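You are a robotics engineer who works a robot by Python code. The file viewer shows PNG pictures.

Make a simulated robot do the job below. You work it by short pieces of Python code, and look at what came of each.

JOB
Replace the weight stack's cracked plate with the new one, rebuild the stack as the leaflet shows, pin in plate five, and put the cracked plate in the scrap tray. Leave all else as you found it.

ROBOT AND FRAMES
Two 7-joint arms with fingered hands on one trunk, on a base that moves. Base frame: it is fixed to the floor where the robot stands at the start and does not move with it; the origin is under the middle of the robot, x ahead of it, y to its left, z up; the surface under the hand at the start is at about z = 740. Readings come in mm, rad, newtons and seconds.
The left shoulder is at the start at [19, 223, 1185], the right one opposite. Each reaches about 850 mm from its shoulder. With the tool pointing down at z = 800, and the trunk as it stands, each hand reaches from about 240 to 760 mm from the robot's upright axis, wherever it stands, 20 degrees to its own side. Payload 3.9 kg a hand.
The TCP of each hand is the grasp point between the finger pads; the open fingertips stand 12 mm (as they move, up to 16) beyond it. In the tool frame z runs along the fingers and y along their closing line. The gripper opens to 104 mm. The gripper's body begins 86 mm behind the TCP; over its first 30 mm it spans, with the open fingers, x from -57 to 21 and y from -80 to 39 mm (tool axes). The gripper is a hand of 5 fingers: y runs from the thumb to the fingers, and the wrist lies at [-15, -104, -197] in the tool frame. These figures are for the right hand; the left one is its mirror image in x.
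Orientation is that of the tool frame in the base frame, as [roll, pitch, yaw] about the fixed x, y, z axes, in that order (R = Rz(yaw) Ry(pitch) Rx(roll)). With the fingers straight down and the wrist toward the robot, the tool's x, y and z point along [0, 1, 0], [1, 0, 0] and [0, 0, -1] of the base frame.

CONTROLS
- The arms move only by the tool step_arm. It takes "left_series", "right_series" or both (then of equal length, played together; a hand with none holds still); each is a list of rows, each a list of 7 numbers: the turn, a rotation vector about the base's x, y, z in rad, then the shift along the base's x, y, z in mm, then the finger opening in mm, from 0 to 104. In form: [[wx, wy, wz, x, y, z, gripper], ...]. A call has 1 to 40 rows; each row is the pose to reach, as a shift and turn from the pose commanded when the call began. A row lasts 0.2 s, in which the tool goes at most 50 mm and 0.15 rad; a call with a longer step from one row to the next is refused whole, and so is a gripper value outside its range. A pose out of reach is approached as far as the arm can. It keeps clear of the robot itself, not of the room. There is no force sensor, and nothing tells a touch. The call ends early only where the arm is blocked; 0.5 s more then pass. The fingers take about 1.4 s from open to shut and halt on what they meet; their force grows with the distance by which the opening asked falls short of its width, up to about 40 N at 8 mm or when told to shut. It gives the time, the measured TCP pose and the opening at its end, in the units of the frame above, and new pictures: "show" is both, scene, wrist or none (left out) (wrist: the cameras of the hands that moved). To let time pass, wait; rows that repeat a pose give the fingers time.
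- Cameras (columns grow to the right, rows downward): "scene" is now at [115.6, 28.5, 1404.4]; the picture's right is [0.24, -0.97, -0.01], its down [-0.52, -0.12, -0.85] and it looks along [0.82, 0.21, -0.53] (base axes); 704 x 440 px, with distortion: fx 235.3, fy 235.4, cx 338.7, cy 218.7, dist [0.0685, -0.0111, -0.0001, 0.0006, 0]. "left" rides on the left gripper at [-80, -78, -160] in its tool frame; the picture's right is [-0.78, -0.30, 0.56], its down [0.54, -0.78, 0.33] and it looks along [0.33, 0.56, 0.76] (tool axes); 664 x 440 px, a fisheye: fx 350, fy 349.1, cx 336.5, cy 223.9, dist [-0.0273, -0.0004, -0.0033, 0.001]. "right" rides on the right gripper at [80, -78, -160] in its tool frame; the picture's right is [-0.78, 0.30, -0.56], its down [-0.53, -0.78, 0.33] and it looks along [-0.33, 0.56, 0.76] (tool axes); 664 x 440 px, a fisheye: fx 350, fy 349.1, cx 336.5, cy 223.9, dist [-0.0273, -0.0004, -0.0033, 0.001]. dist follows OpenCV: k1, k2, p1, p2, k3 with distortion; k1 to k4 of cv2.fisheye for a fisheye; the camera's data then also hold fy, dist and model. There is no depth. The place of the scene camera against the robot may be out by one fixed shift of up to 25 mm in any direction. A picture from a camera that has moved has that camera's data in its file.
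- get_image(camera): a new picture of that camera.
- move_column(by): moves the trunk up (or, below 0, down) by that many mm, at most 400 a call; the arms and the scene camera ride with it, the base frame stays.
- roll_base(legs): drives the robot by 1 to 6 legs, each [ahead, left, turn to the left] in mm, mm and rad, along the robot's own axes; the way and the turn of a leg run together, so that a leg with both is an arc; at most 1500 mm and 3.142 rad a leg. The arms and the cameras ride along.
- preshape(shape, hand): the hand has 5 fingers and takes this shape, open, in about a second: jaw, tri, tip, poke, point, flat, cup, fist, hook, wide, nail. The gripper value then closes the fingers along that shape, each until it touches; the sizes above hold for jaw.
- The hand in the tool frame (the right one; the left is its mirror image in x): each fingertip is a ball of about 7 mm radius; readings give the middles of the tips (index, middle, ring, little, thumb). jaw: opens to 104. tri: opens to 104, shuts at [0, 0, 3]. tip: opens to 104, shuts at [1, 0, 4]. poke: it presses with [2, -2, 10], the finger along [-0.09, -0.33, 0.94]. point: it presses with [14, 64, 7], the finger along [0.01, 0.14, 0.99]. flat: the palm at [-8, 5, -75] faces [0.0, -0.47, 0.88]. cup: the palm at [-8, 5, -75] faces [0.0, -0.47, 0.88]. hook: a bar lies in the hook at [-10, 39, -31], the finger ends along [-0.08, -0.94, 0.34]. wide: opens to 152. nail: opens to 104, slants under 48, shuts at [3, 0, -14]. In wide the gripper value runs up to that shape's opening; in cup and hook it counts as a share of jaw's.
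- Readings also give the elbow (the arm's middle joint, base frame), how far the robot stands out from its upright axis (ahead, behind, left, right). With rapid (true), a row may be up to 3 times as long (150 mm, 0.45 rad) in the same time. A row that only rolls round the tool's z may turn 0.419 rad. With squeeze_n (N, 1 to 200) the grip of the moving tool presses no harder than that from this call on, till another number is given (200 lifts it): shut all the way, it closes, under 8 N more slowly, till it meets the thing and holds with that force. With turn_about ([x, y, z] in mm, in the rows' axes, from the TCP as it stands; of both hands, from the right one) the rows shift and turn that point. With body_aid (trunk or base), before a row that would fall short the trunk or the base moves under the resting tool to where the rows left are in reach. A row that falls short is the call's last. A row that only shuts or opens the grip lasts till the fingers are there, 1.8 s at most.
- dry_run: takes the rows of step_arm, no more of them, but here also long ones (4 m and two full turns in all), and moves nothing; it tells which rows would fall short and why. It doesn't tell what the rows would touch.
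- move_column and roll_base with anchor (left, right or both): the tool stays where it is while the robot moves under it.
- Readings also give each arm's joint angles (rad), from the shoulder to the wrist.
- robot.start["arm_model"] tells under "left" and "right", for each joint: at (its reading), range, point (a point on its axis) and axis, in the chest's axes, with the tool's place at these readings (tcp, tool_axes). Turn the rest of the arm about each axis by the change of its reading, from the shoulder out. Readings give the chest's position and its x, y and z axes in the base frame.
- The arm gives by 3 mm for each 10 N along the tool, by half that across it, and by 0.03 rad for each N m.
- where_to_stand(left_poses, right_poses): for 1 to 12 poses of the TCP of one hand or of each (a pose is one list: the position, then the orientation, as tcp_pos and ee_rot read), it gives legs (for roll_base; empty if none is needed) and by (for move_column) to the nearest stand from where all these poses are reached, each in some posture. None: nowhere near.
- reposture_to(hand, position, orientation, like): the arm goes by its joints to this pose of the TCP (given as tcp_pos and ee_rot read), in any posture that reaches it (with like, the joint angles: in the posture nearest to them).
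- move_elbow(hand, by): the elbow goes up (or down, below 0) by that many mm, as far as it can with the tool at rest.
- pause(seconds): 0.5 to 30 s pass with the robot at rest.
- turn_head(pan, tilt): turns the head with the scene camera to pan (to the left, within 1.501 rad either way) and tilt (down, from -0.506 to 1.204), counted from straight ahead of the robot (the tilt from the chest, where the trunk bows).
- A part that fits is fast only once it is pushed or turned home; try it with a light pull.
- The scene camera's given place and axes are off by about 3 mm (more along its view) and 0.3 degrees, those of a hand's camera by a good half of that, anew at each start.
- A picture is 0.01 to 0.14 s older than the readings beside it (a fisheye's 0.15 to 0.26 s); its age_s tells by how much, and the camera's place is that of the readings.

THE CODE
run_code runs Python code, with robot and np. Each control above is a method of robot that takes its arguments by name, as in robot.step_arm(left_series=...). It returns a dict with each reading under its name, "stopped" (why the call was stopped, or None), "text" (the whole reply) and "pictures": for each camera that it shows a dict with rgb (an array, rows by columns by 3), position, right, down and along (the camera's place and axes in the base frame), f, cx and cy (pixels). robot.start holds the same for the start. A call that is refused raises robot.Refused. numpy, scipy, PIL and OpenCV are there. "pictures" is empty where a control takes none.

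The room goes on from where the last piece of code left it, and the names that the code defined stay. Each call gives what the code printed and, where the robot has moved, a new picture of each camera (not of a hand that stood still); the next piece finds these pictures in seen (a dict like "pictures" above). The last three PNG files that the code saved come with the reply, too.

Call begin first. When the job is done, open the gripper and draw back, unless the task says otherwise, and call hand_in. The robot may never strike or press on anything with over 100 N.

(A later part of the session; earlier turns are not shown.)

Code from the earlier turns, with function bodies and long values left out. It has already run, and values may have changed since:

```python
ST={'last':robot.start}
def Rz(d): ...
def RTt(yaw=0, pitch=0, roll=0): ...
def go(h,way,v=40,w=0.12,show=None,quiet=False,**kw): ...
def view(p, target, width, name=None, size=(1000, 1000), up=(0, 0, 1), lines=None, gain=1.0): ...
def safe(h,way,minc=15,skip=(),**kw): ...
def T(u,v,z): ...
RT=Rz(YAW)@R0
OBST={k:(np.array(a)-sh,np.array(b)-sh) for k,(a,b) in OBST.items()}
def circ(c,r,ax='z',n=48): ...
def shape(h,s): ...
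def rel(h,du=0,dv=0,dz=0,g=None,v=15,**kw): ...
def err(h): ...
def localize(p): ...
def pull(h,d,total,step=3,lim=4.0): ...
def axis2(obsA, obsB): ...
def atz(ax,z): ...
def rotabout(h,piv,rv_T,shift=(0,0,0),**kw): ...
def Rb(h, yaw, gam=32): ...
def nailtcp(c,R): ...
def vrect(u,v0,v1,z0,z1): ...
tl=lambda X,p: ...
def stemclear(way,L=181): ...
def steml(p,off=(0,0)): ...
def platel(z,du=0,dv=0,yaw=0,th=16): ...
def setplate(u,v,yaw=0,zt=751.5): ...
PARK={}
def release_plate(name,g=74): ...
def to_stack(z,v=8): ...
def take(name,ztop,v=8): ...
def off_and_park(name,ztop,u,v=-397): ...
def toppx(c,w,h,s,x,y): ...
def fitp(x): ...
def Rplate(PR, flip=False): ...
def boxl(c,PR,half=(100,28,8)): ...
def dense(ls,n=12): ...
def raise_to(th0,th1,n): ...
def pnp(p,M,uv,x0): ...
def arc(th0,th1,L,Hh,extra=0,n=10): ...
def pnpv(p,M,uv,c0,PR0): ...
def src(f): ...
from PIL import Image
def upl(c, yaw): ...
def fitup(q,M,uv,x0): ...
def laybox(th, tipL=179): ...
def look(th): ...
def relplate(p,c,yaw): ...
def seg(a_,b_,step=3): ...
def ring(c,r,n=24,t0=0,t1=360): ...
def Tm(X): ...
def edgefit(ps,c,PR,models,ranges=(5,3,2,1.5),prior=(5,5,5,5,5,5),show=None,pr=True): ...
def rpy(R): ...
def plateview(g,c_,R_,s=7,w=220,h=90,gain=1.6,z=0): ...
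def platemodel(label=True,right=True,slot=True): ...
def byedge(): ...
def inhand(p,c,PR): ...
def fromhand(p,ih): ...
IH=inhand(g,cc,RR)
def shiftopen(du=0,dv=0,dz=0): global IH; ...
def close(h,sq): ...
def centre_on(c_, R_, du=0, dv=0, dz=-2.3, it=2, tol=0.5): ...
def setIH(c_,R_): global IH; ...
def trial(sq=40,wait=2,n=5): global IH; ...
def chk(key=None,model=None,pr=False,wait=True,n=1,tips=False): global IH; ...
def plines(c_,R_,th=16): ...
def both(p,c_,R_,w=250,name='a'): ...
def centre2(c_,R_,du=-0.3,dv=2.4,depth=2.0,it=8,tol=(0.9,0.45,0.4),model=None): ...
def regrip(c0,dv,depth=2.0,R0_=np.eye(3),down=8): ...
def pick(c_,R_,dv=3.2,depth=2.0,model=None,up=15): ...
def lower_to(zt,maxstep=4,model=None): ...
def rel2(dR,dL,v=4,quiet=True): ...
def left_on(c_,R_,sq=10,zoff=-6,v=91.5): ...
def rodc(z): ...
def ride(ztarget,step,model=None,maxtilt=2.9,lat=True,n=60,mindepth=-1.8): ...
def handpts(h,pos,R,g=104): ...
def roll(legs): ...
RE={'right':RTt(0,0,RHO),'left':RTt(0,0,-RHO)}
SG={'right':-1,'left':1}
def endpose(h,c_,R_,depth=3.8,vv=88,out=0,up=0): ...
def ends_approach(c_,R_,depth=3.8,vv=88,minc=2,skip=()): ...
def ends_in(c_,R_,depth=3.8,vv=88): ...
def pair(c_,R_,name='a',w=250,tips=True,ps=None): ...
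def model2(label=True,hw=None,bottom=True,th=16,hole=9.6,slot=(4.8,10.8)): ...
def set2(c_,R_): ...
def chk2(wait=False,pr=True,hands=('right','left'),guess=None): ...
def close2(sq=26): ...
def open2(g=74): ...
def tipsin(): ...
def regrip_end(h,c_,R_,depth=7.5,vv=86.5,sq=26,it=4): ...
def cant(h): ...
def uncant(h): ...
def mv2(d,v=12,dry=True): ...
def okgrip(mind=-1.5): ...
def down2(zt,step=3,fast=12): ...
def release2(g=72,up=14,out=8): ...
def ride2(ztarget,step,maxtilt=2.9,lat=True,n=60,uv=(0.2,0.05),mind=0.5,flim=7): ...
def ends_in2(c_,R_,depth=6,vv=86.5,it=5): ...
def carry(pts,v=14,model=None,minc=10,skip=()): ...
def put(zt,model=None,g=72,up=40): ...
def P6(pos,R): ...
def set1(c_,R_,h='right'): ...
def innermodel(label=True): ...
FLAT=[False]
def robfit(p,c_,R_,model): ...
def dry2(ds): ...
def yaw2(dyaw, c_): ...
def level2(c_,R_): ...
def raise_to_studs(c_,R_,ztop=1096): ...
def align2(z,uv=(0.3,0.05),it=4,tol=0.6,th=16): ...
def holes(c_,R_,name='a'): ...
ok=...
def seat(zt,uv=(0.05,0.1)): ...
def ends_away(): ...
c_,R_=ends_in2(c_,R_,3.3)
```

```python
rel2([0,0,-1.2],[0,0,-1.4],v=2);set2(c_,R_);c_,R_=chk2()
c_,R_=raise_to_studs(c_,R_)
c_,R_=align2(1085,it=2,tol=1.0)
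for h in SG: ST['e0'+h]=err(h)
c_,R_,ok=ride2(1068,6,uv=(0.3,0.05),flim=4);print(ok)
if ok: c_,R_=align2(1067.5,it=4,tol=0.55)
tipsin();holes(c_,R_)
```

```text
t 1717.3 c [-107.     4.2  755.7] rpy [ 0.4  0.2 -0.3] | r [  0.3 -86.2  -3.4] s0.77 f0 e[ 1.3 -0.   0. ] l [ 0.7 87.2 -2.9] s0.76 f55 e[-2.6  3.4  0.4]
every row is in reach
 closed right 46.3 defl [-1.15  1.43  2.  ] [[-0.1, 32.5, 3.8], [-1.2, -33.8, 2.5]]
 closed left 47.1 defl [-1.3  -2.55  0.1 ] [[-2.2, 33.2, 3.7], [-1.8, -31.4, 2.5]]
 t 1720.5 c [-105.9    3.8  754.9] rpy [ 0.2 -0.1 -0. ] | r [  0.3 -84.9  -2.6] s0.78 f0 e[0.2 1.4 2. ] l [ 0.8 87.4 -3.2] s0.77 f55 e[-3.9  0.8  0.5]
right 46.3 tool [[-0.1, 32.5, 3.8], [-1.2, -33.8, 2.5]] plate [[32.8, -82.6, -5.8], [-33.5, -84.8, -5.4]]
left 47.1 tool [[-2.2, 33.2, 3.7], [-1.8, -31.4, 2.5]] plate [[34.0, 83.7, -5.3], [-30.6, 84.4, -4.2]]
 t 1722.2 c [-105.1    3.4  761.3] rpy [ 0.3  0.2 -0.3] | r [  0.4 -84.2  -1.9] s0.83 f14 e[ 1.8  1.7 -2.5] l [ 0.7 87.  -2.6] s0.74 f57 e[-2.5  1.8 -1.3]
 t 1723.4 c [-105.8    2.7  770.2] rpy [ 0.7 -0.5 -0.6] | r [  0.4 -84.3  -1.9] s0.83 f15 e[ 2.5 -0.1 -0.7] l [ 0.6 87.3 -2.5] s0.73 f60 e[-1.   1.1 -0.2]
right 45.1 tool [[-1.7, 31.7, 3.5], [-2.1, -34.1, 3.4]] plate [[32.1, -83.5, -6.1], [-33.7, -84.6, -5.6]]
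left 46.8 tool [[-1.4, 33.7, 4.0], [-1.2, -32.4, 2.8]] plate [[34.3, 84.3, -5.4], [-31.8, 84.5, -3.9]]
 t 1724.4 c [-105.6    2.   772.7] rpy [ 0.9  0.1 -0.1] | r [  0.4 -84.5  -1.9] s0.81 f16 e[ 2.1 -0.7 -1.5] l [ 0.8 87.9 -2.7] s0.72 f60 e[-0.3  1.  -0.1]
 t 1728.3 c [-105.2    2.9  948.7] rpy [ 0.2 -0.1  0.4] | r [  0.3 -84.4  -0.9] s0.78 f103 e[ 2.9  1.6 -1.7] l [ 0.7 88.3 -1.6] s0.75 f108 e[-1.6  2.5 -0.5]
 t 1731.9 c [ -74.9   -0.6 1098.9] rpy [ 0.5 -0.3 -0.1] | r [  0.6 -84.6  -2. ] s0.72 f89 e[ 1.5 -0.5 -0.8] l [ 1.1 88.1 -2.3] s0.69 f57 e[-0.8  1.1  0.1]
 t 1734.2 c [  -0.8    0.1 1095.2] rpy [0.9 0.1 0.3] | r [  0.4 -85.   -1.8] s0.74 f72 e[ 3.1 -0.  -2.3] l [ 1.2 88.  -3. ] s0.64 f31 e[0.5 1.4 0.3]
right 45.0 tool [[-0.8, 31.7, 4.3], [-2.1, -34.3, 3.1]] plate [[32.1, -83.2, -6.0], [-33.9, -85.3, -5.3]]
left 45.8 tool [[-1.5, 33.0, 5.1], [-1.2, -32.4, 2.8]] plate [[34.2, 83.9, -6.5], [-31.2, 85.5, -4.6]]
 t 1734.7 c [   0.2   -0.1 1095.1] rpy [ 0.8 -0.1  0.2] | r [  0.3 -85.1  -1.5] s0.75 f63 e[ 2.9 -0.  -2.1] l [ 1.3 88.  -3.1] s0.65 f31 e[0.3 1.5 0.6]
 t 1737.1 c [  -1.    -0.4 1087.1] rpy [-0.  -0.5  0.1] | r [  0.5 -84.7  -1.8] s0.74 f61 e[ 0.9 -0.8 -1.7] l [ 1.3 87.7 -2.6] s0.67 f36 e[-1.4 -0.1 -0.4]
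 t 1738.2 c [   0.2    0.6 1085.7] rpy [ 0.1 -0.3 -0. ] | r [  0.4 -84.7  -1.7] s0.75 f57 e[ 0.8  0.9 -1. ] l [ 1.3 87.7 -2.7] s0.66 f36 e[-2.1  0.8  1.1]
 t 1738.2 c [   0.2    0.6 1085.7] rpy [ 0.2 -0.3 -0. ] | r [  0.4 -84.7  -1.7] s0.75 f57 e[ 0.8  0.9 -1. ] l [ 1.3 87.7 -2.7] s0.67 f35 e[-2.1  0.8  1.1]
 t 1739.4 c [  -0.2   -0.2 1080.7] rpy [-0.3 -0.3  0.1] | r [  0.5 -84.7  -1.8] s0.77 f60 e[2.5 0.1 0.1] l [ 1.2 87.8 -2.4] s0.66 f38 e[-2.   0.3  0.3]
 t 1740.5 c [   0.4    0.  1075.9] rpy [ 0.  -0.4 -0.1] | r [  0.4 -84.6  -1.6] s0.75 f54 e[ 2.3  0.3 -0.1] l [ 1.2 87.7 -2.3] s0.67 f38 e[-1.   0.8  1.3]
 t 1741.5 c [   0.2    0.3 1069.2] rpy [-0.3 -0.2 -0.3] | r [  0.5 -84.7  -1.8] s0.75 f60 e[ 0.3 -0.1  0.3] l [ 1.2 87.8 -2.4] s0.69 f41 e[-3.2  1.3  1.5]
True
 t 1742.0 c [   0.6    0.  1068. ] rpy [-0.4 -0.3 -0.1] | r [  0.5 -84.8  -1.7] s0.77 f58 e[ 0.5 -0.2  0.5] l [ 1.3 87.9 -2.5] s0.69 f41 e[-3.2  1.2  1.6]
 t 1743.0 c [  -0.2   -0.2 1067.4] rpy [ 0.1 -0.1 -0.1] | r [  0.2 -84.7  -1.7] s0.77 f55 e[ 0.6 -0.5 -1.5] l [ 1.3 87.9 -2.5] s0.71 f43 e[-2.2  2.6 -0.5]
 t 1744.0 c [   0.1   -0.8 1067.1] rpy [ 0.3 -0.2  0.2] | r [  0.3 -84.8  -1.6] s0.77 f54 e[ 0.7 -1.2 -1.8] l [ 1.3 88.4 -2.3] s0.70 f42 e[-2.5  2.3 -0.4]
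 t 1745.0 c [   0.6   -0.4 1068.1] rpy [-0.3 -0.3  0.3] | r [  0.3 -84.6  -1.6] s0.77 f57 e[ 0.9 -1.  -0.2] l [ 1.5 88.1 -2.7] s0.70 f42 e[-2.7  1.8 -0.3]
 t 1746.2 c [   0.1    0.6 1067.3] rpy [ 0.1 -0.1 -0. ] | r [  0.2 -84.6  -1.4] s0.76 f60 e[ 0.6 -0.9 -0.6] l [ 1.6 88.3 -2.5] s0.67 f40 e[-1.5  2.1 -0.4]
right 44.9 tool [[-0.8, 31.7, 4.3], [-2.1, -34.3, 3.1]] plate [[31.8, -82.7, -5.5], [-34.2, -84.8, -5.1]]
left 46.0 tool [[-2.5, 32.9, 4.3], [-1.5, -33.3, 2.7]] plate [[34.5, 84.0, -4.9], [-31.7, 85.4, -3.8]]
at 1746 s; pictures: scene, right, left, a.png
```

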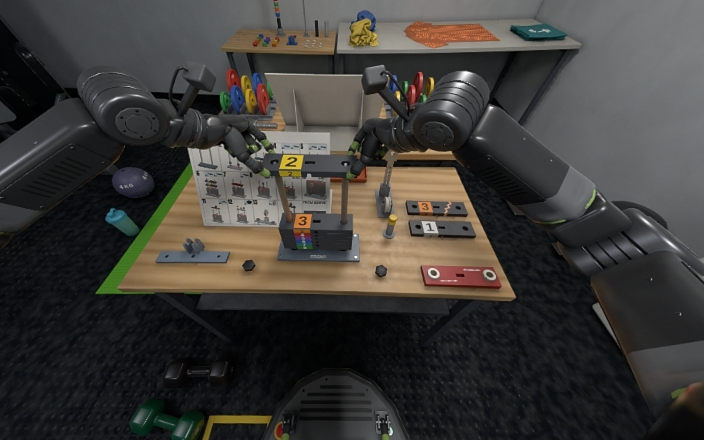

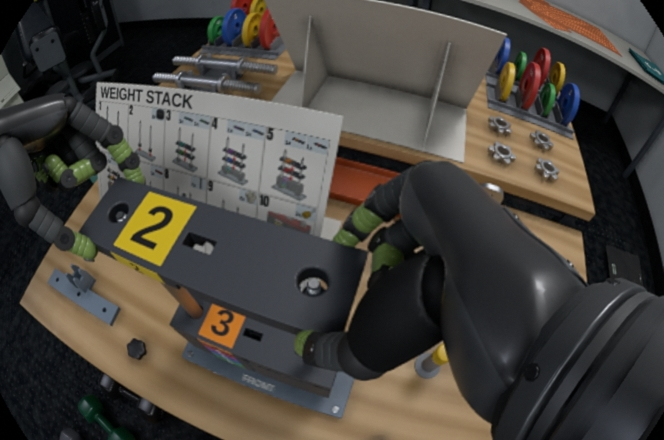

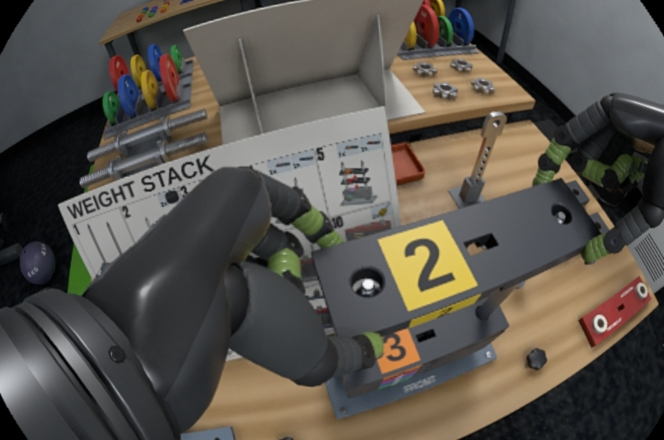

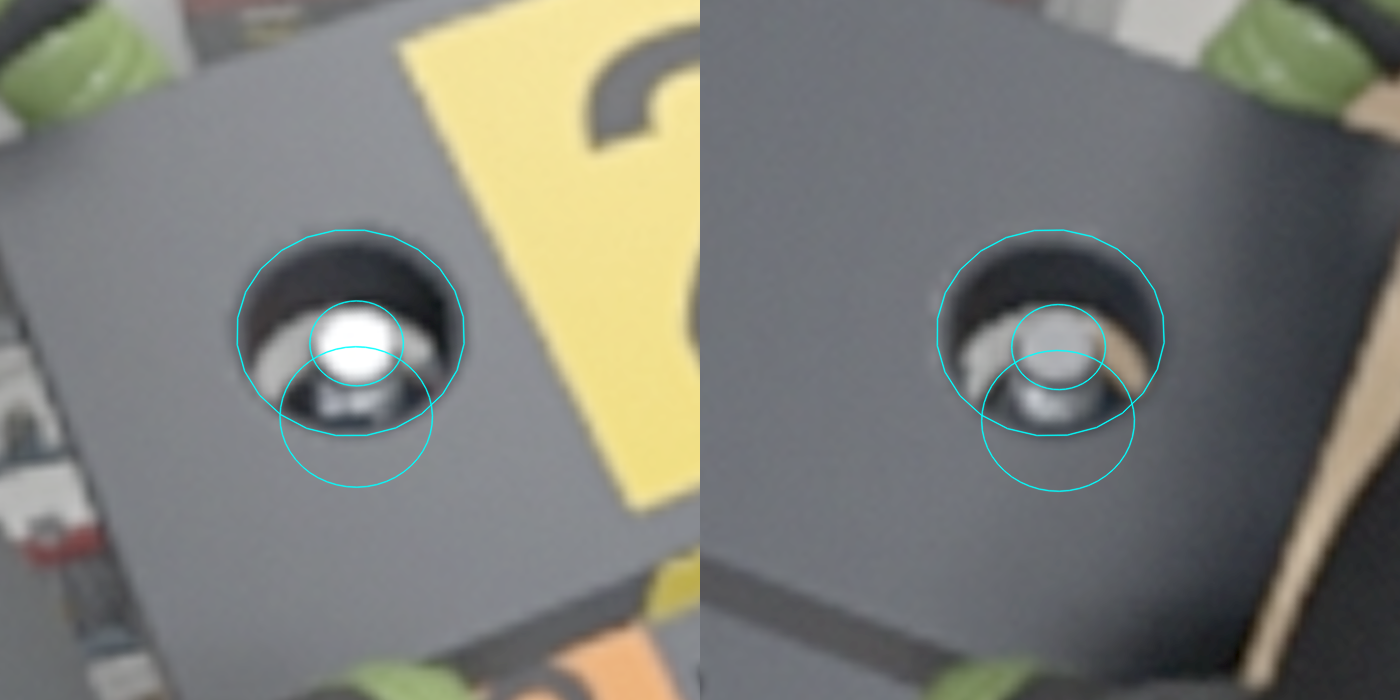

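```python
for h in SG: ST['e0'+h]=err(h)
c_,R_,ok=ride2(1052,4,uv=(0.3,0.05),flim=3.5,maxtilt=2.2);print(ok)
if ok: c_,R_,ok=ride2(896,26,flim=5,mind=1.0);print(ok);tipsin()
if ok:
    c_,R_=seat(887.2);OBST['plates']=(np.array([-29,-100,750.]),np.array([29,100,888.]));del OBST['front']
    ends_away();pair(c_,R_,tips=False)
```

```text
t 1746.2 c [   0.1    0.6 1067.3] rpy [ 0.  -0.1 -0. ] | r [  0.2 -84.6  -1.5] s0.78 f60 e[ 0.6 -0.9 -0.6] l [ 1.7 88.2 -2.6] s0.67 f40 e[-1.5  2.1 -0.4]
 t 1747.1 c [   0.5    0.6 1064.7] rpy [-0.1 -0.2  0.1] | r [  0.2 -84.6  -1.5] s0.76 f73 e[ 2.1 -0.4  0.9] l [ 1.5 88.4 -2.5] s0.71 f43 e[-2.   1.6  1.7]
 t 1748.2 c [   0.3   -0.3 1060. ] rpy [-0.1 -0.2  0. ] | r [  0.1 -84.6  -1.4] s0.75 f55 e[0.5 0.6 0.1] l [ 1.6 88.2 -2.4] s0.69 f47 e[-2.8  1.  -0.3]
 t 1748.9 c [  -0.1   -0.4 1057.2] rpy [ 0.2 -0.2 -0.2] | r [  0.1 -84.5  -1.3] s0.75 f60 e[ 1.1 -0.2  0.5] l [ 1.6 88.1 -2.5] s0.70 f48 e[-3.8  1.2  0.8]
 t 1749.9 c [   0.    -0.3 1053. ] rpy [ 0.4 -0.1  0.3] | r [  0.2 -84.6  -1.4] s0.78 f69 e[1.1 0.6 0.1] l [ 1.4 88.4 -2. ] s0.72 f50 e[-2.9  0.9  1.3]
True
 t 1749.9 c [   0.    -0.3 1053. ] rpy [ 0.4 -0.1  0.3] | r [  0.2 -84.6  -1.4] s0.77 f69 e[1.1 0.6 0.1] l [ 1.4 88.4 -2.1] s0.72 f50 e[-2.9  0.9  1.3]
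 t 1751.1 c [  -0.1    0.1 1027.4] rpy [-0.1 -0.2 -0.2] | r [  0.3 -84.5  -1.4] s0.79 f60 e[ 2.1 -0.   0.6] l [ 2.5 88.1 -2.6] s0.74 f58 e[-1.5  0.6 -0.3]
 t 1752.3 c [  0.1   0.  999.5] rpy [ 0.  -0.2  0. ] | r [  0.3 -84.5  -1.2] s0.69 f57 e[ 1.   0.8 -1.2] l [ 2.7 88.  -2.5] s0.69 f68 e[-1.7  2.3  0.2]
 t 1753.5 c [  0.1  -0.3 974.7] rpy [0.2 0.2 0.3] | r [  0.5 -84.5  -1.1] s0.72 f75 e[ 1.  -0.7  0.7] l [ 2.6 87.8 -2.2] s0.68 f75 e[-2.8  0.5  0.4]
 t 1754.7 c [  0.   -0.2 949.1] rpy [ 0.3 -0.1  0.2] | r [  1.1 -84.4  -0.5] s0.71 f69 e[ 1.6 -0.4 -0. ] l [ 2.4 88.  -2. ] s0.66 f84 e[-2.5  0.8 -0.4]
 t 1756.5 c [ -0.2   0.8 920.9] rpy [-0.6 -0.2 -0.3] | r [  0.9 -85.6  -1.5] s0.70 f62 e[0.6 0.1 0.6] l [ 2.4 88.1 -0.8] s0.64 f88 e[-3.1  1.8 -1. ]
 t 1757.7 c [  0.2   0.8 897.2] rpy [0.1 0.1 0.1] | r [  1.2 -85.8  -0.9] s0.73 f59 e[ 0.2  0.6 -0.2] l [ 2.4 87.7 -0.7] s0.67 f93 e[-3.1  2.3 -0.6]
True
right 45.3 tool [[1.5, 30.6, 3.6], [-1.3, -34.9, 2.8]] plate [[31.8, -82.4, -3.2], [-33.7, -85.5, -3.9]]
left 45.1 tool [[-1.5, 32.4, 3.4], [-0.8, -34.5, 3.2]] plate [[34.8, 84.8, -2.9], [-32.1, 85.0, -2.8]]
 t 1758.2 c [  0.1   0.8 895.3] rpy [-0.2 -0.1  0. ] | r [  1.2 -85.8  -0.7] s0.72 f54 e[ 0.2  0.4 -0.4] l [ 2.4 87.6 -0.4] s0.65 f93 e[-3.2  2.1 -0.4]
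 t 1759.6 c [  0.2   0.  891.4] rpy [ 0.4 -0.2  0. ] | r [  1.4 -85.8  -0.9] s0.69 f48 e[ 0.8  0.3 -0.2] l [ 2.5 87.5 -0.1] s0.67 f92 e[-2.1  1.7  1.6]
 t 1760.3 c [  0.1  -0.1 890.4] rpy [ 0.4 -0.1  0. ] | r [  1.3 -85.8  -0.8] s0.72 f52 e[ 0.6 -0.1  0.8] l [ 2.8 87.4 -0.3] s0.67 f93 e[-1.4  2.1  0.9]
 t 1760.9 c [  0.1  -0.3 887.7] rpy [ 0.1 -0.3  0.1] | r [  1.3 -85.9  -0.6] s0.70 f57 e[-0.1  0.4  0.5] l [ 2.8 87.2 -0.6] s0.67 f90 e[-3.8  1.9  1.3]
 t 1766.7 c [  0.1  -0.3 887.2] rpy [-0.  -0.5  0.1] | r [  2.6 -85.8  -2. ] s0.72 f44 e[ 1.9 -0.6 -0. ] l [ 3.8 86.5 -1.8] s0.67 f88 e[-1.2  0.4  0.2]
at 1772 s; pictures: scene, right, left, a.png
```

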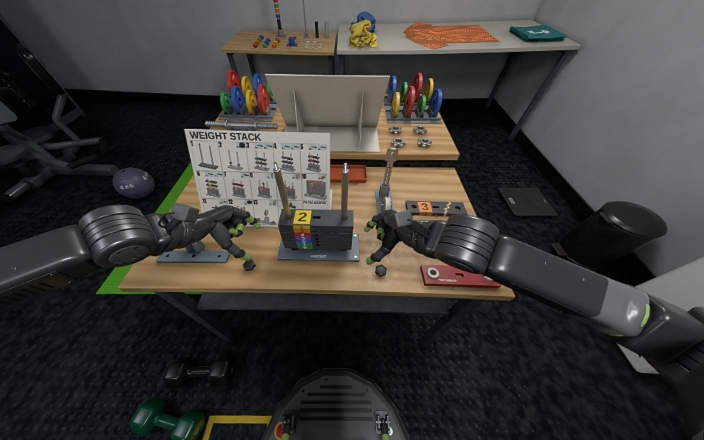

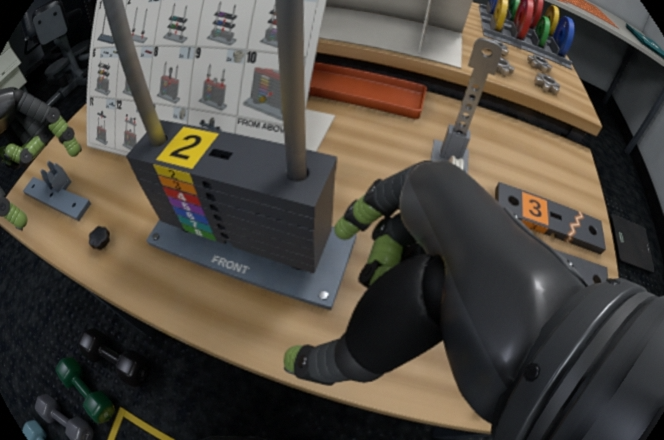

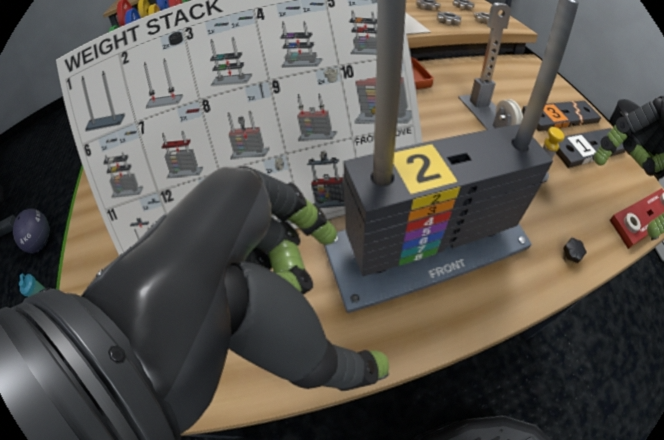

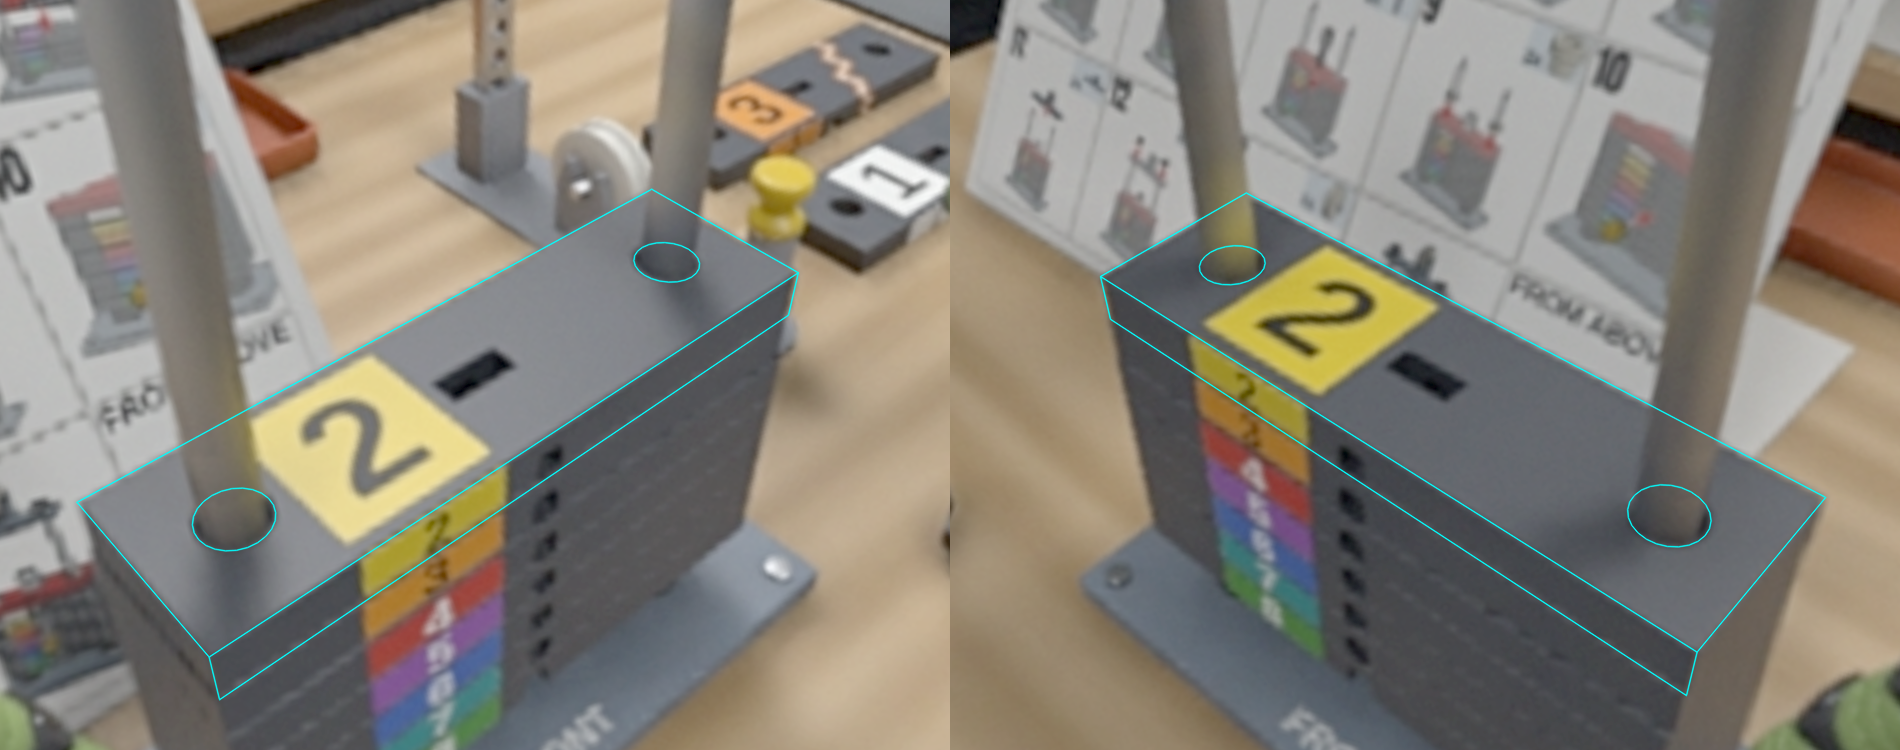

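```python
def fetch(c_,R_,model=None,dv=2.5,depth=2.3,g=72,via=None):
    yw=rpy(R_)[2]
    safe('right',(via or [])+[(T(c_[0]-30,c_[1]+10,860),RTt(yw))],v=30,quiet=True)
    if ST['last']['right_shape']!='jaw': shape('right','jaw')
    go('right',[(None,None,g)],quiet=True)
    safe('right',[(T(*(c_+R_@[0,dv,40])),RTt(yw),g),(T(*(c_+R_@[0,dv,14])),RTt(yw),g,10)],v=20,minc=2,quiet=True)
    FLAT[0]=False;setIH(c_,R_);p,c_,R_=chk(model=model)
    if ST['sc']<0.5: raise RuntimeError('fit')
    e=Rz(rpy(R_)[2])@(IH[0]+np.array([-0.3,dv,-1.0]));rel('right',*e,v=4,quiet=True);setIH(c_,R_)
    return pick(c_,R_,dv=dv,depth=depth,model=model,up=18)
rel('left',0,40,20,v=15,quiet=True)
c_,R_=PARK['p1'];p,c_,R_=fetch(c_.copy(),R_,via=[(T(-90,-250,900),RT)])
```

```text
min clear 55 at [-102.35 -150.53  918.29]
clear {'plates': (55, 0)}
every row is in reach
min clear 7 at [  77.41 -395.11  769.  ]
clear {'table': (16, 1), 'p1': (7, 1), 'cracked': (12, 1)}
every row is in reach
 t 1781.9 c [  79.4 -397.1  754.9] rpy [ 0.2 -0.2 -0.8] | hand [  0.3  -2.9 -15.4] [-0.1 -0.5 -0.1] score 0.75 feat 0 err [ 1.3 -1.   1.4] 
 t 1784.3 c [  78.8 -398.2  756.6] rpy [ 0.1 -0.2 -0.7] | hand [ 0.6 -3.3  1.1] [-0.1 -0.5 -0. ] score 0.79 feat 0 err [0.5 0.3 0.3] 
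 t 1785.7 c [  79.5 -398.8  755.7] rpy [ 0.2 -0.3 -0.7] | hand [ 1.1 -2.4  1.9] [-0.1 -0.5 -0. ] score 0.79 feat 0 err [ 1.1 -0.1  0.7] 
 t 1787.4 c [  77.7 -399.4  755.8] rpy [ 0.2 -0.1 -0.8] | hand [ 0.2 -2.7  1.8] [-0.1 -0.3 -0.1] score 0.78 feat 0 err [ 1.1 -0.   1.2] 
 t 1788.9 c [  77.8 -396.9  754.3] rpy [ 0.4 -0.2 -0.7] | hand [ 0.2 -1.5  1.8] [ 0.1 -0.1  0.1] score 0.78 feat 0 err [ 1.3 -0.9  0.4] 
 t 1790.5 c [  78.3 -397.6  754.8] rpy [ 0.3 -0.2 -0.7] | hand [-0.2 -2.7  2.3] [ 0.1 -0.1  0. ] score 0.80 feat 0 err [ 1.3 -0.7  2.3] 
 closed 41.2 2 [ 0.13 -0.32  1.2 ]
 t 1793.9 c [  78.5 -398.7  755.9] rpy [ 0.1 -0.3 -0.8] | hand [ 0.2 -2.4  2.3] [-0.1 -0.1 -0.2] score 0.81 feat 0 err [ 0.1 -0.3  1.2] [[7.5, 32.8, 4.4], [-10.8, 33.4, 3.9], [0.7, -33.1, 2.3]]
[[-1.2, 0.5, -3.8], [0.1, 1.4, -5.6], [0.2, 0.8, -5.9], [-1.9, 1.0, -2.2], [-1.5, 2.7, -2.9], [0.2, 1.8, -2.8]]
 t 1799.5 c [  78.5 -398.8  771.1] rpy [-0.4 -0.3 -2. ] | hand [ 0.2 -1.9  1.2] [-0.6 -0.4 -1.3] score 0.81 feat 0 err [ 1.5  0.9 -0.6] [[7.5, 32.8, 4.4], [-10.8, 33.4, 3.9], [1.9, -32.9, 2.7]]
[-27.6  33.5  -0.5]
 t 1801.5 c [  78.5 -399.2  770.6] rpy [ 0.4 -0.3 -2.4] | hand [ 0.2 -2.3  0.8] [ 0.2 -0.4 -1.7] score 0.91 feat 0 err [ 1.4  1.  -0.7]
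at 1801 s; pictures: scene, right, left
```

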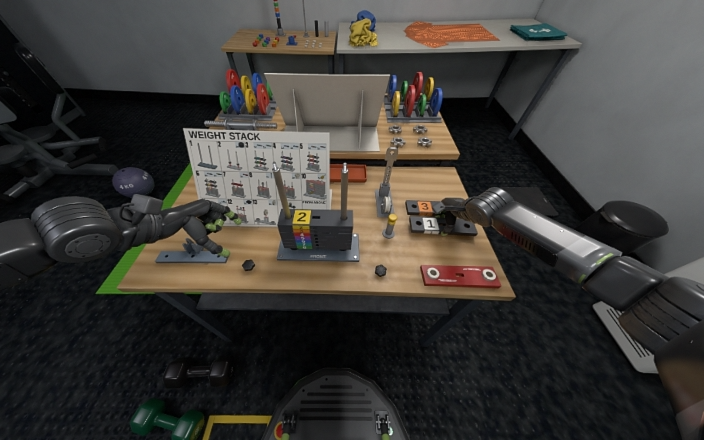

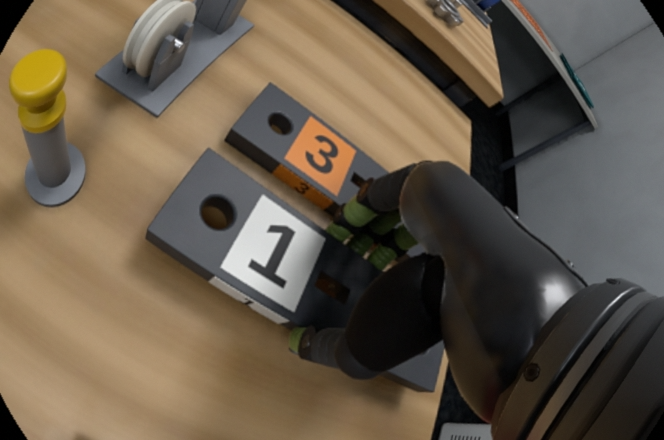

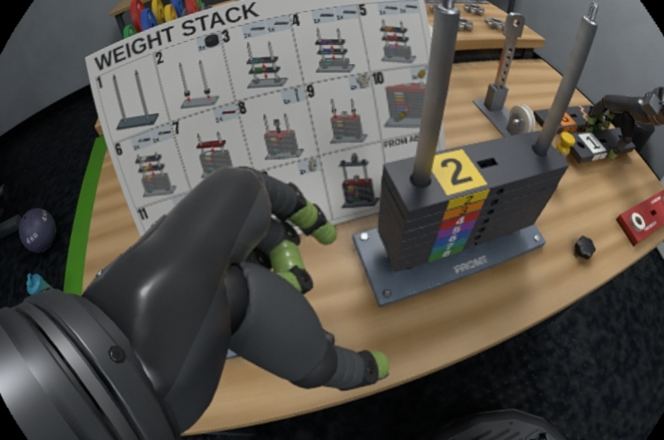

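```python
del OBST['p1']
p,c_,R_=carry([(0,-395,798,1),(-75,-300,800),(-98,-150,800),(-105,6,792)],v=18)
c_,R_=put(755.3,up=45)
OBST['front']=(np.array([-136,-97,739.]),np.array([-77,105,756.]))
def to_ends(c_,R_,depth=3.5):
    safe('right',[(T(-120,-60,850),RT),(T(-115,-120,840),RE['right'])],v=20,quiet=True)
    shape('right','tip');go('right',[(None,None,74)],quiet=True)
    ends_approach(c_,R_,depth,86.5,minc=2);FLAT[0]=True
    return ends_in2(c_,R_,depth,it=3)
c_,R_=to_ends(c_,R_);pair(c_,R_);
```

```text
min clear 20 at [  64.99 -395.25  773.5 ]
clear {'table': (20, 1), 'cracked': (56, 7)}
every row is in reach
 t 1803.0 c [   0.7 -396.4  796.7] rpy [ 0.4 -0.1 -0.3] | hand [ 0.2 -3.   0.6] [-0.  -0.3 -1.1] score 0.90 feat 0 err [-0.3  2.1 -2.9] 
min clear 23 at [ -66.67 -310.56  799.78]
clear {'table': (47, 1), 'head': (23, 1)}
every row is in reach
 t 1804.8 c [ -74.4 -301.5  800. ] rpy [ 0.6 -0.3 -0.3] | hand [ 0.3 -3.1  0.1] [ 0.2 -0.4 -0.9] score 0.87 feat 0 err [0.5 0.5 0.2] 
min clear 24 at [ -77.09 -286.36  800.  ]
clear {'table': (47, 1), 'head': (24, 1)}
every row is in reach
 t 1807.7 c [ -96.8 -151.5  802. ] rpy [-0.3 -0.2 -0.6] | hand [ 0.2 -3.2  0.6] [-0.5 -0.5 -1.2] score 0.73 feat 0 err [ 2.4  0.5 -0.1] 
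min clear 20 at [ -99.91 -107.45  797.82]
clear {'table': (45, 1), 'base': (53, 1), 'plates': (20, 9), 'rodR': (43, 9), 'knobR': (46, 2)}
every row is in reach
 t 1810.1 c [-103.8    1.7  792.7] rpy [ 0.4 -0.8 -0.6] | hand [ 0.5 -3.3 -0.4] [ 0.3 -1.  -1.3] score 0.75 feat 0 err [ 2.7 -0.3 -2.3] 
 t 1810.1 c [-103.8    1.7  792.7] rpy [ 0.4 -0.9 -0.6] | hand [ 0.5 -3.3 -0.4] [ 0.3 -1.  -1.3] score 0.76 feat 0 err [ 2.7 -0.3 -2.3] 
 t 1812.0 c [-103.6    2.9  766.5] rpy [ 0.5 -0.4 -0.6] | hand [ 0.5 -3.2 -0.3] [ 0.3 -0.5 -1.3] score 0.80 feat 0 err [-0.1 -0.5 -1.4] 
 t 1812.8 c [-104.     2.6  762.6] rpy [ 0.5 -0.4 -0.6] | hand [ 0.5 -3.2 -0.2] [ 0.3 -0.5 -1.3] score 0.82 feat 0 err [ 0.7  0.6 -0.5] 
 t 1813.6 c [-104.7    3.7  759.4] rpy [ 0.6 -0.2 -0.7] | hand [ 0.4 -3.2 -0.3] [ 0.3 -0.4 -1.4] score 0.79 feat 0 err [ 0.9  1.8 -0.4] 
 t 1814.3 c [-103.1    2.7  755. ] rpy [ 0.5 -0.1 -0.7] | hand [ 0.3 -3.2 -0.1] [ 0.3 -0.3 -1.4] score 0.78 feat 0 err [ 1.6 -0.7 -0.3] 
 t 1817.5 c [-103.4    3.3  754.4] rpy [ 0.1 -0.3 -0.8] | hand [ 1.3 -2.6 -1.3] [-0.1 -0.4 -1.6] score 0.84 feat 0 err [ 0.8 -0.8  0.7] 
min clear 17 at [-107.5    -5.    808.41]
clear {'table': (55, 1), 'base': (48, 1), 'plates': (17, 7), 'rodR': (44, 8), 'front': (41, 1)}
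every row is in reach
min clear 5 at [-104.58  -91.17  764.76]
clear {'table': (14, 0), 'base': (9, 0), 'plates': (15, 7), 'rodR': (40, 7), 'knobR': (19, 8), 'front': (5, 4)}
every row is in reach
 fine right feat 0 err [ 0.98  1.9  -0.94] rot [0.32 0.23 0.17]
 fine right feat 0 err [-0.51 -0.68  1.34] rot [-0.21 -0.17 -0.4 ]
min clear 3 at [-101.82   97.83  765.11]
clear {'table': (14, 0), 'base': (7, 0), 'plates': (13, 7), 'rodL': (40, 7), 'knobL': (22, 8), 'front': (3, 4)}
every row is in reach
 fine left feat 60 err [-1.16  2.92  2.14] rot [-0.11  0.02  0.15]
 fine left feat 60 err [-1.14 -0.77  0.72] rot [-0.13  0.01  0.1 ]
 t 1832.2 c [-104.2    4.5  756. ] rpy [ 0.2  0.3 -0.7] | r [  1.  -96.5  10.5] s0.81 f0 e[ 0.1  0.1 -0.4] l [ 0.3 93.4 10.8] s0.76 f60 e[-2.9  1.1  3.1]
 t 1833.7 c [-104.1    4.3  755.7] rpy [ 0.3  0.1 -0.5] | r [  0.1 -87.9  -2.9] s0.81 f0 e[ 1.  -0.8 -1. ] l [ 2.3 87.4 -3.5] s0.74 f55 e[-2.6  1.9  0.5]
 t 1834.7 c [-104.7    3.9  755.4] rpy [ 0.2 -0.1 -1. ] | r [  0.9 -87.3  -3.4] s0.79 f0 e[ 1.8 -1.2 -0.3] l [ 1.1 86.9 -3.7] s0.73 f55 e[-1.8  1.8  0.3]
at 1835 s; pictures: scene, right, left, a.png
```

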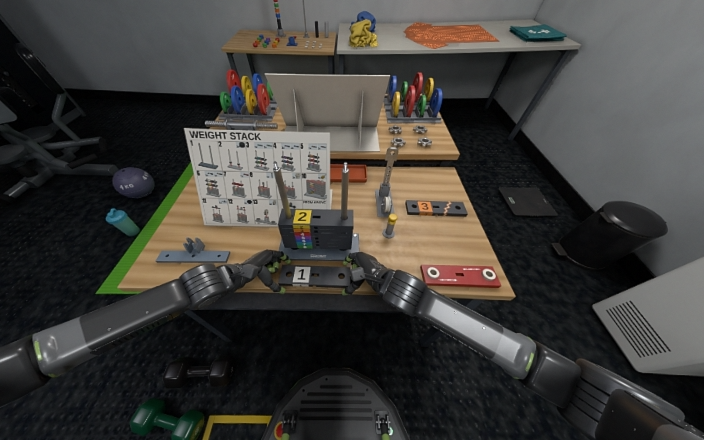

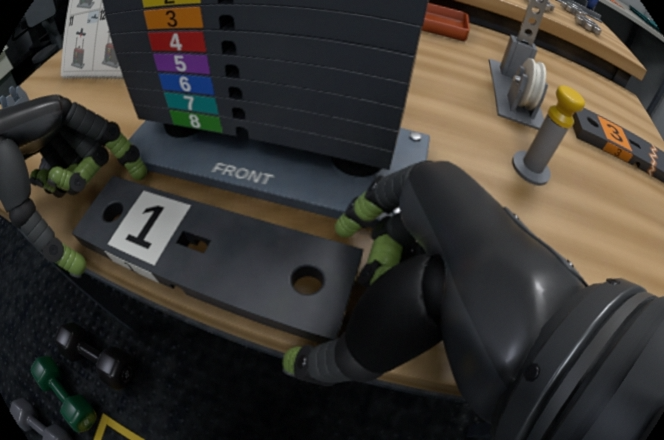

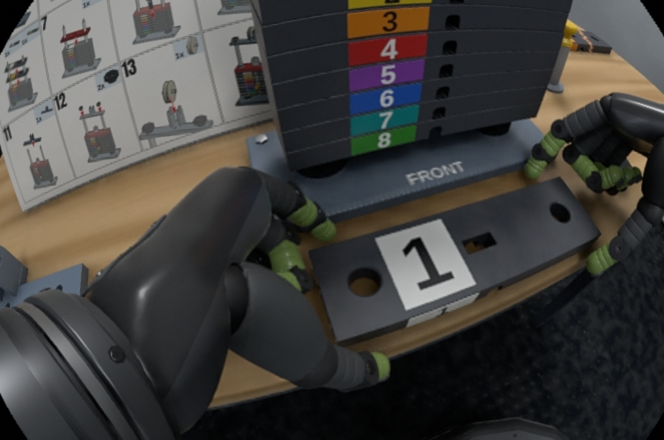

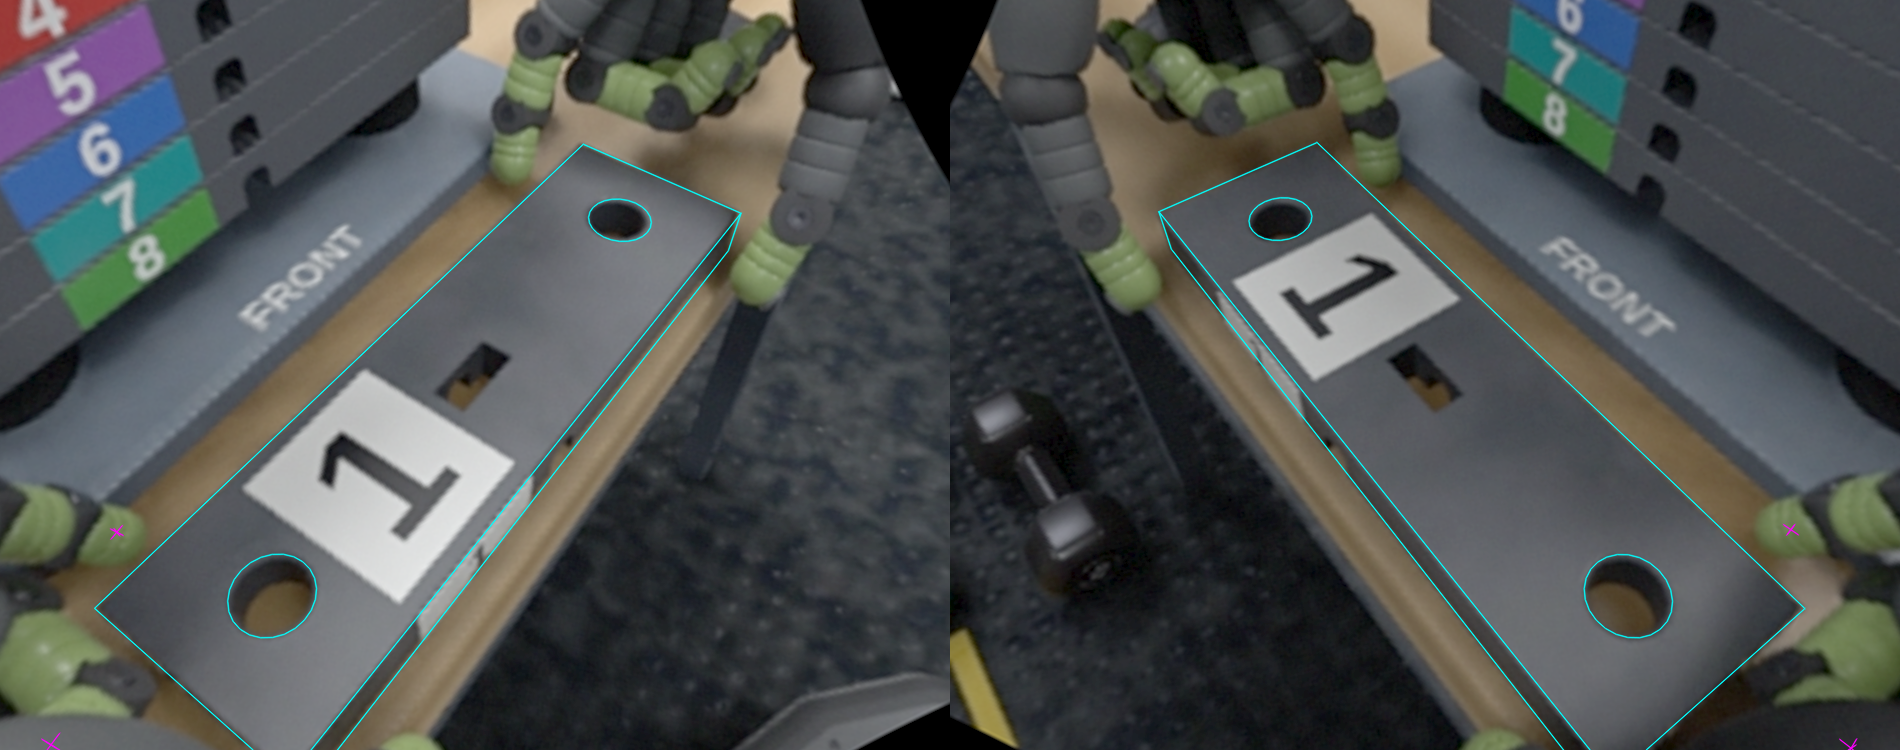

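```python
c_,R_=raise_to_studs(c_,R_)
c_,R_=align2(1085,it=2,tol=1.0)
for h in SG: ST['e0'+h]=err(h)
c_,R_,ok=ride2(1068,6,uv=(0.3,0.05),flim=4);print(ok)
if ok: c_,R_=align2(1067.5,it=2,tol=0.7)
tipsin();holes(c_,R_)
```

```text
every row is in reach
 closed right 45.2 defl [-2.12  1.17  0.5 ] [[-1.5, 32.0, 3.6], [-1.6, -35.4, 3.1]]
 closed left 46.8 defl [ 0.25  2.17 -0.3 ] [[-2.3, 33.1, 3.9], [-1.0, -33.6, 3.7]]
 t 1838.2 c [-105.5    4.1  755.7] rpy [ 0.3  0.  -0.2] | r [  0.6 -86.3  -2.2] s0.80 f0 e[-0.3 -0.   0.2] l [ 1.8 87.8 -4. ] s0.73 f55 e[-1.5  3.9  0. ]
right 45.2 tool [[-1.5, 32.0, 3.6], [-1.6, -35.4, 3.1]] plate [[32.7, -86.0, -5.8], [-34.7, -85.6, -6.1]]
left 46.8 tool [[-2.3, 33.1, 3.9], [-1.0, -33.6, 3.7]] plate [[34.9, 83.5, -6.0], [-31.8, 85.1, -6.6]]
 t 1840.8 c [-105.6    5.   764.4] rpy [ 0.7 -0.2 -0.6] | r [  0.8 -86.   -1.9] s0.79 f0 e[-0.8 -0.  -1.3] l [ 1.7 87.7 -3.1] s0.69 f59 e[-1.4  4.3  0.9]
 t 1842.2 c [-104.7    4.3  774.5] rpy [ 0.3 -0.3 -0.2] | r [  1.  -85.9  -2.7] s0.81 f0 e[ 1.3 -0.5  0. ] l [ 1.7 87.5 -3.2] s0.72 f63 e[-1.4  3.   0. ]
right 44.9 tool [[-1.5, 32.0, 3.6], [-1.8, -34.6, 2.3]] plate [[33.0, -85.4, -6.5], [-33.6, -85.9, -5.6]]
left 46.2 tool [[-2.3, 33.1, 3.9], [-1.0, -33.6, 3.7]] plate [[34.7, 83.3, -5.5], [-32.0, 84.9, -5.6]]
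 t 1846.0 c [-104.4    3.   947.4] rpy [-0.5 -1.  -0.2] | r [  1.  -86.   -2.6] s0.70 f102 e[ 1.3 -0.2 -0.1] l [ 1.5 88.  -2.3] s0.75 f105 e[-1.1  1.1 -0.4]
 t 1850.1 c [ -74.3    0.8 1101.1] rpy [-0.7 -0.4 -0.6] | r [  1.1 -86.6  -2.2] s0.72 f88 e[ 2.  -1.2 -1. ] l [ 1.5 87.9 -2.5] s0.70 f52 e[-1.6  2.7  1. ]
 t 1852.5 c [  -1.3   -0.3 1095.3] rpy [-0.6  0.  -0.2] | r [  0.9 -86.3  -1.9] s0.75 f62 e[ 1.5 -0.6 -1. ] l [ 1.  88.1 -2.1] s0.66 f33 e[-1.5  1.9 -0.8]
right 45.0 tool [[-1.1, 31.6, 3.6], [-0.2, -35.7, 3.6]] plate [[32.5, -85.8, -5.4], [-34.7, -84.0, -5.1]]
left 46.6 tool [[-2.3, 33.1, 3.9], [-1.0, -33.6, 3.7]] plate [[34.0, 83.5, -4.1], [-32.6, 85.9, -4.7]]
 t 1853.0 c [  -0.5   -0.4 1094.8] rpy [-0.1 -0.3 -0.2] | r [  0.9 -86.3  -2. ] s0.75 f55 e[ 1.1 -0.7 -1. ] l [ 1.1 88.  -2.3] s0.67 f32 e[-1.9  1.8 -0.5]
 t 1854.6 c [   0.3   -0.5 1085.2] rpy [ 0.1 -0.6 -0.1] | r [  0.8 -86.1  -1.6] s0.75 f57 e[ 1.  -2.6 -1.1] l [ 1.1 87.7 -2.3] s0.68 f34 e[-2.6  0.4  0.3]
 t 1854.6 c [   0.3   -0.5 1085.2] rpy [ 0.1 -0.6 -0.1] | r [  0.8 -86.1  -1.6] s0.75 f57 e[ 1.  -2.6 -1.1] l [ 1.1 87.7 -2.3] s0.69 f34 e[-2.6  0.4  0.3]
 t 1855.7 c [   0.3    0.5 1079.9] rpy [ 0.1 -0.4 -0.1] | r [  0.9 -86.6  -1.8] s0.76 f60 e[ 1.4 -2.5 -0.6] l [ 1.3 87.7 -2.6] s0.70 f36 e[-1.8  1.5 -0.5]
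 t 1856.9 c [   0.2    1.1 1073.9] rpy [ 0.  -0.4 -0.3] | r [  0.9 -86.6  -1.7] s0.75 f60 e[ 1.4 -0.  -1.7] l [ 1.2 87.7 -2.5] s0.70 f38 e[-1.5  3.3 -0.5]
 t 1857.9 c [   0.2   -0.1 1068.8] rpy [-0.  -0.3 -0.6] | r [  0.9 -86.5  -1.8] s0.71 f61 e[ 0.7 -0.4 -1.6] l [ 1.2 87.6 -2.3] s0.70 f41 e[-1.4  2.5  0.9]
True
 t 1858.4 c [   0.2   -0.5 1067.9] rpy [ 0.1 -0.4 -0.8] | r [  0.9 -86.5  -1.9] s0.75 f56 e[ 0.8 -0.4 -1.7] l [ 1.2 87.6 -2.3] s0.71 f40 e[-1.3  2.6  0.7]
 t 1859.5 c [   0.1   -0.2 1066.6] rpy [ 0.3 -0.4 -0.1] | r [  0.9 -86.4  -1.6] s0.76 f57 e[ 1.1 -0.7 -0.4] l [ 1.2 87.5 -2.4] s0.68 f40 e[-0.9  1.2 -0. ]
right 45.0 tool [[-1.1, 31.6, 3.6], [-0.6, -35.0, 2.9]] plate [[32.5, -85.8, -5.2], [-34.1, -84.8, -4.4]]
left 46.5 tool [[-2.3, 33.1, 3.9], [-1.0, -33.6, 3.7]] plate [[34.3, 83.1, -4.4], [-32.4, 85.1, -5.0]]
at 1860 s; pictures: scene, right, left, a.png
```

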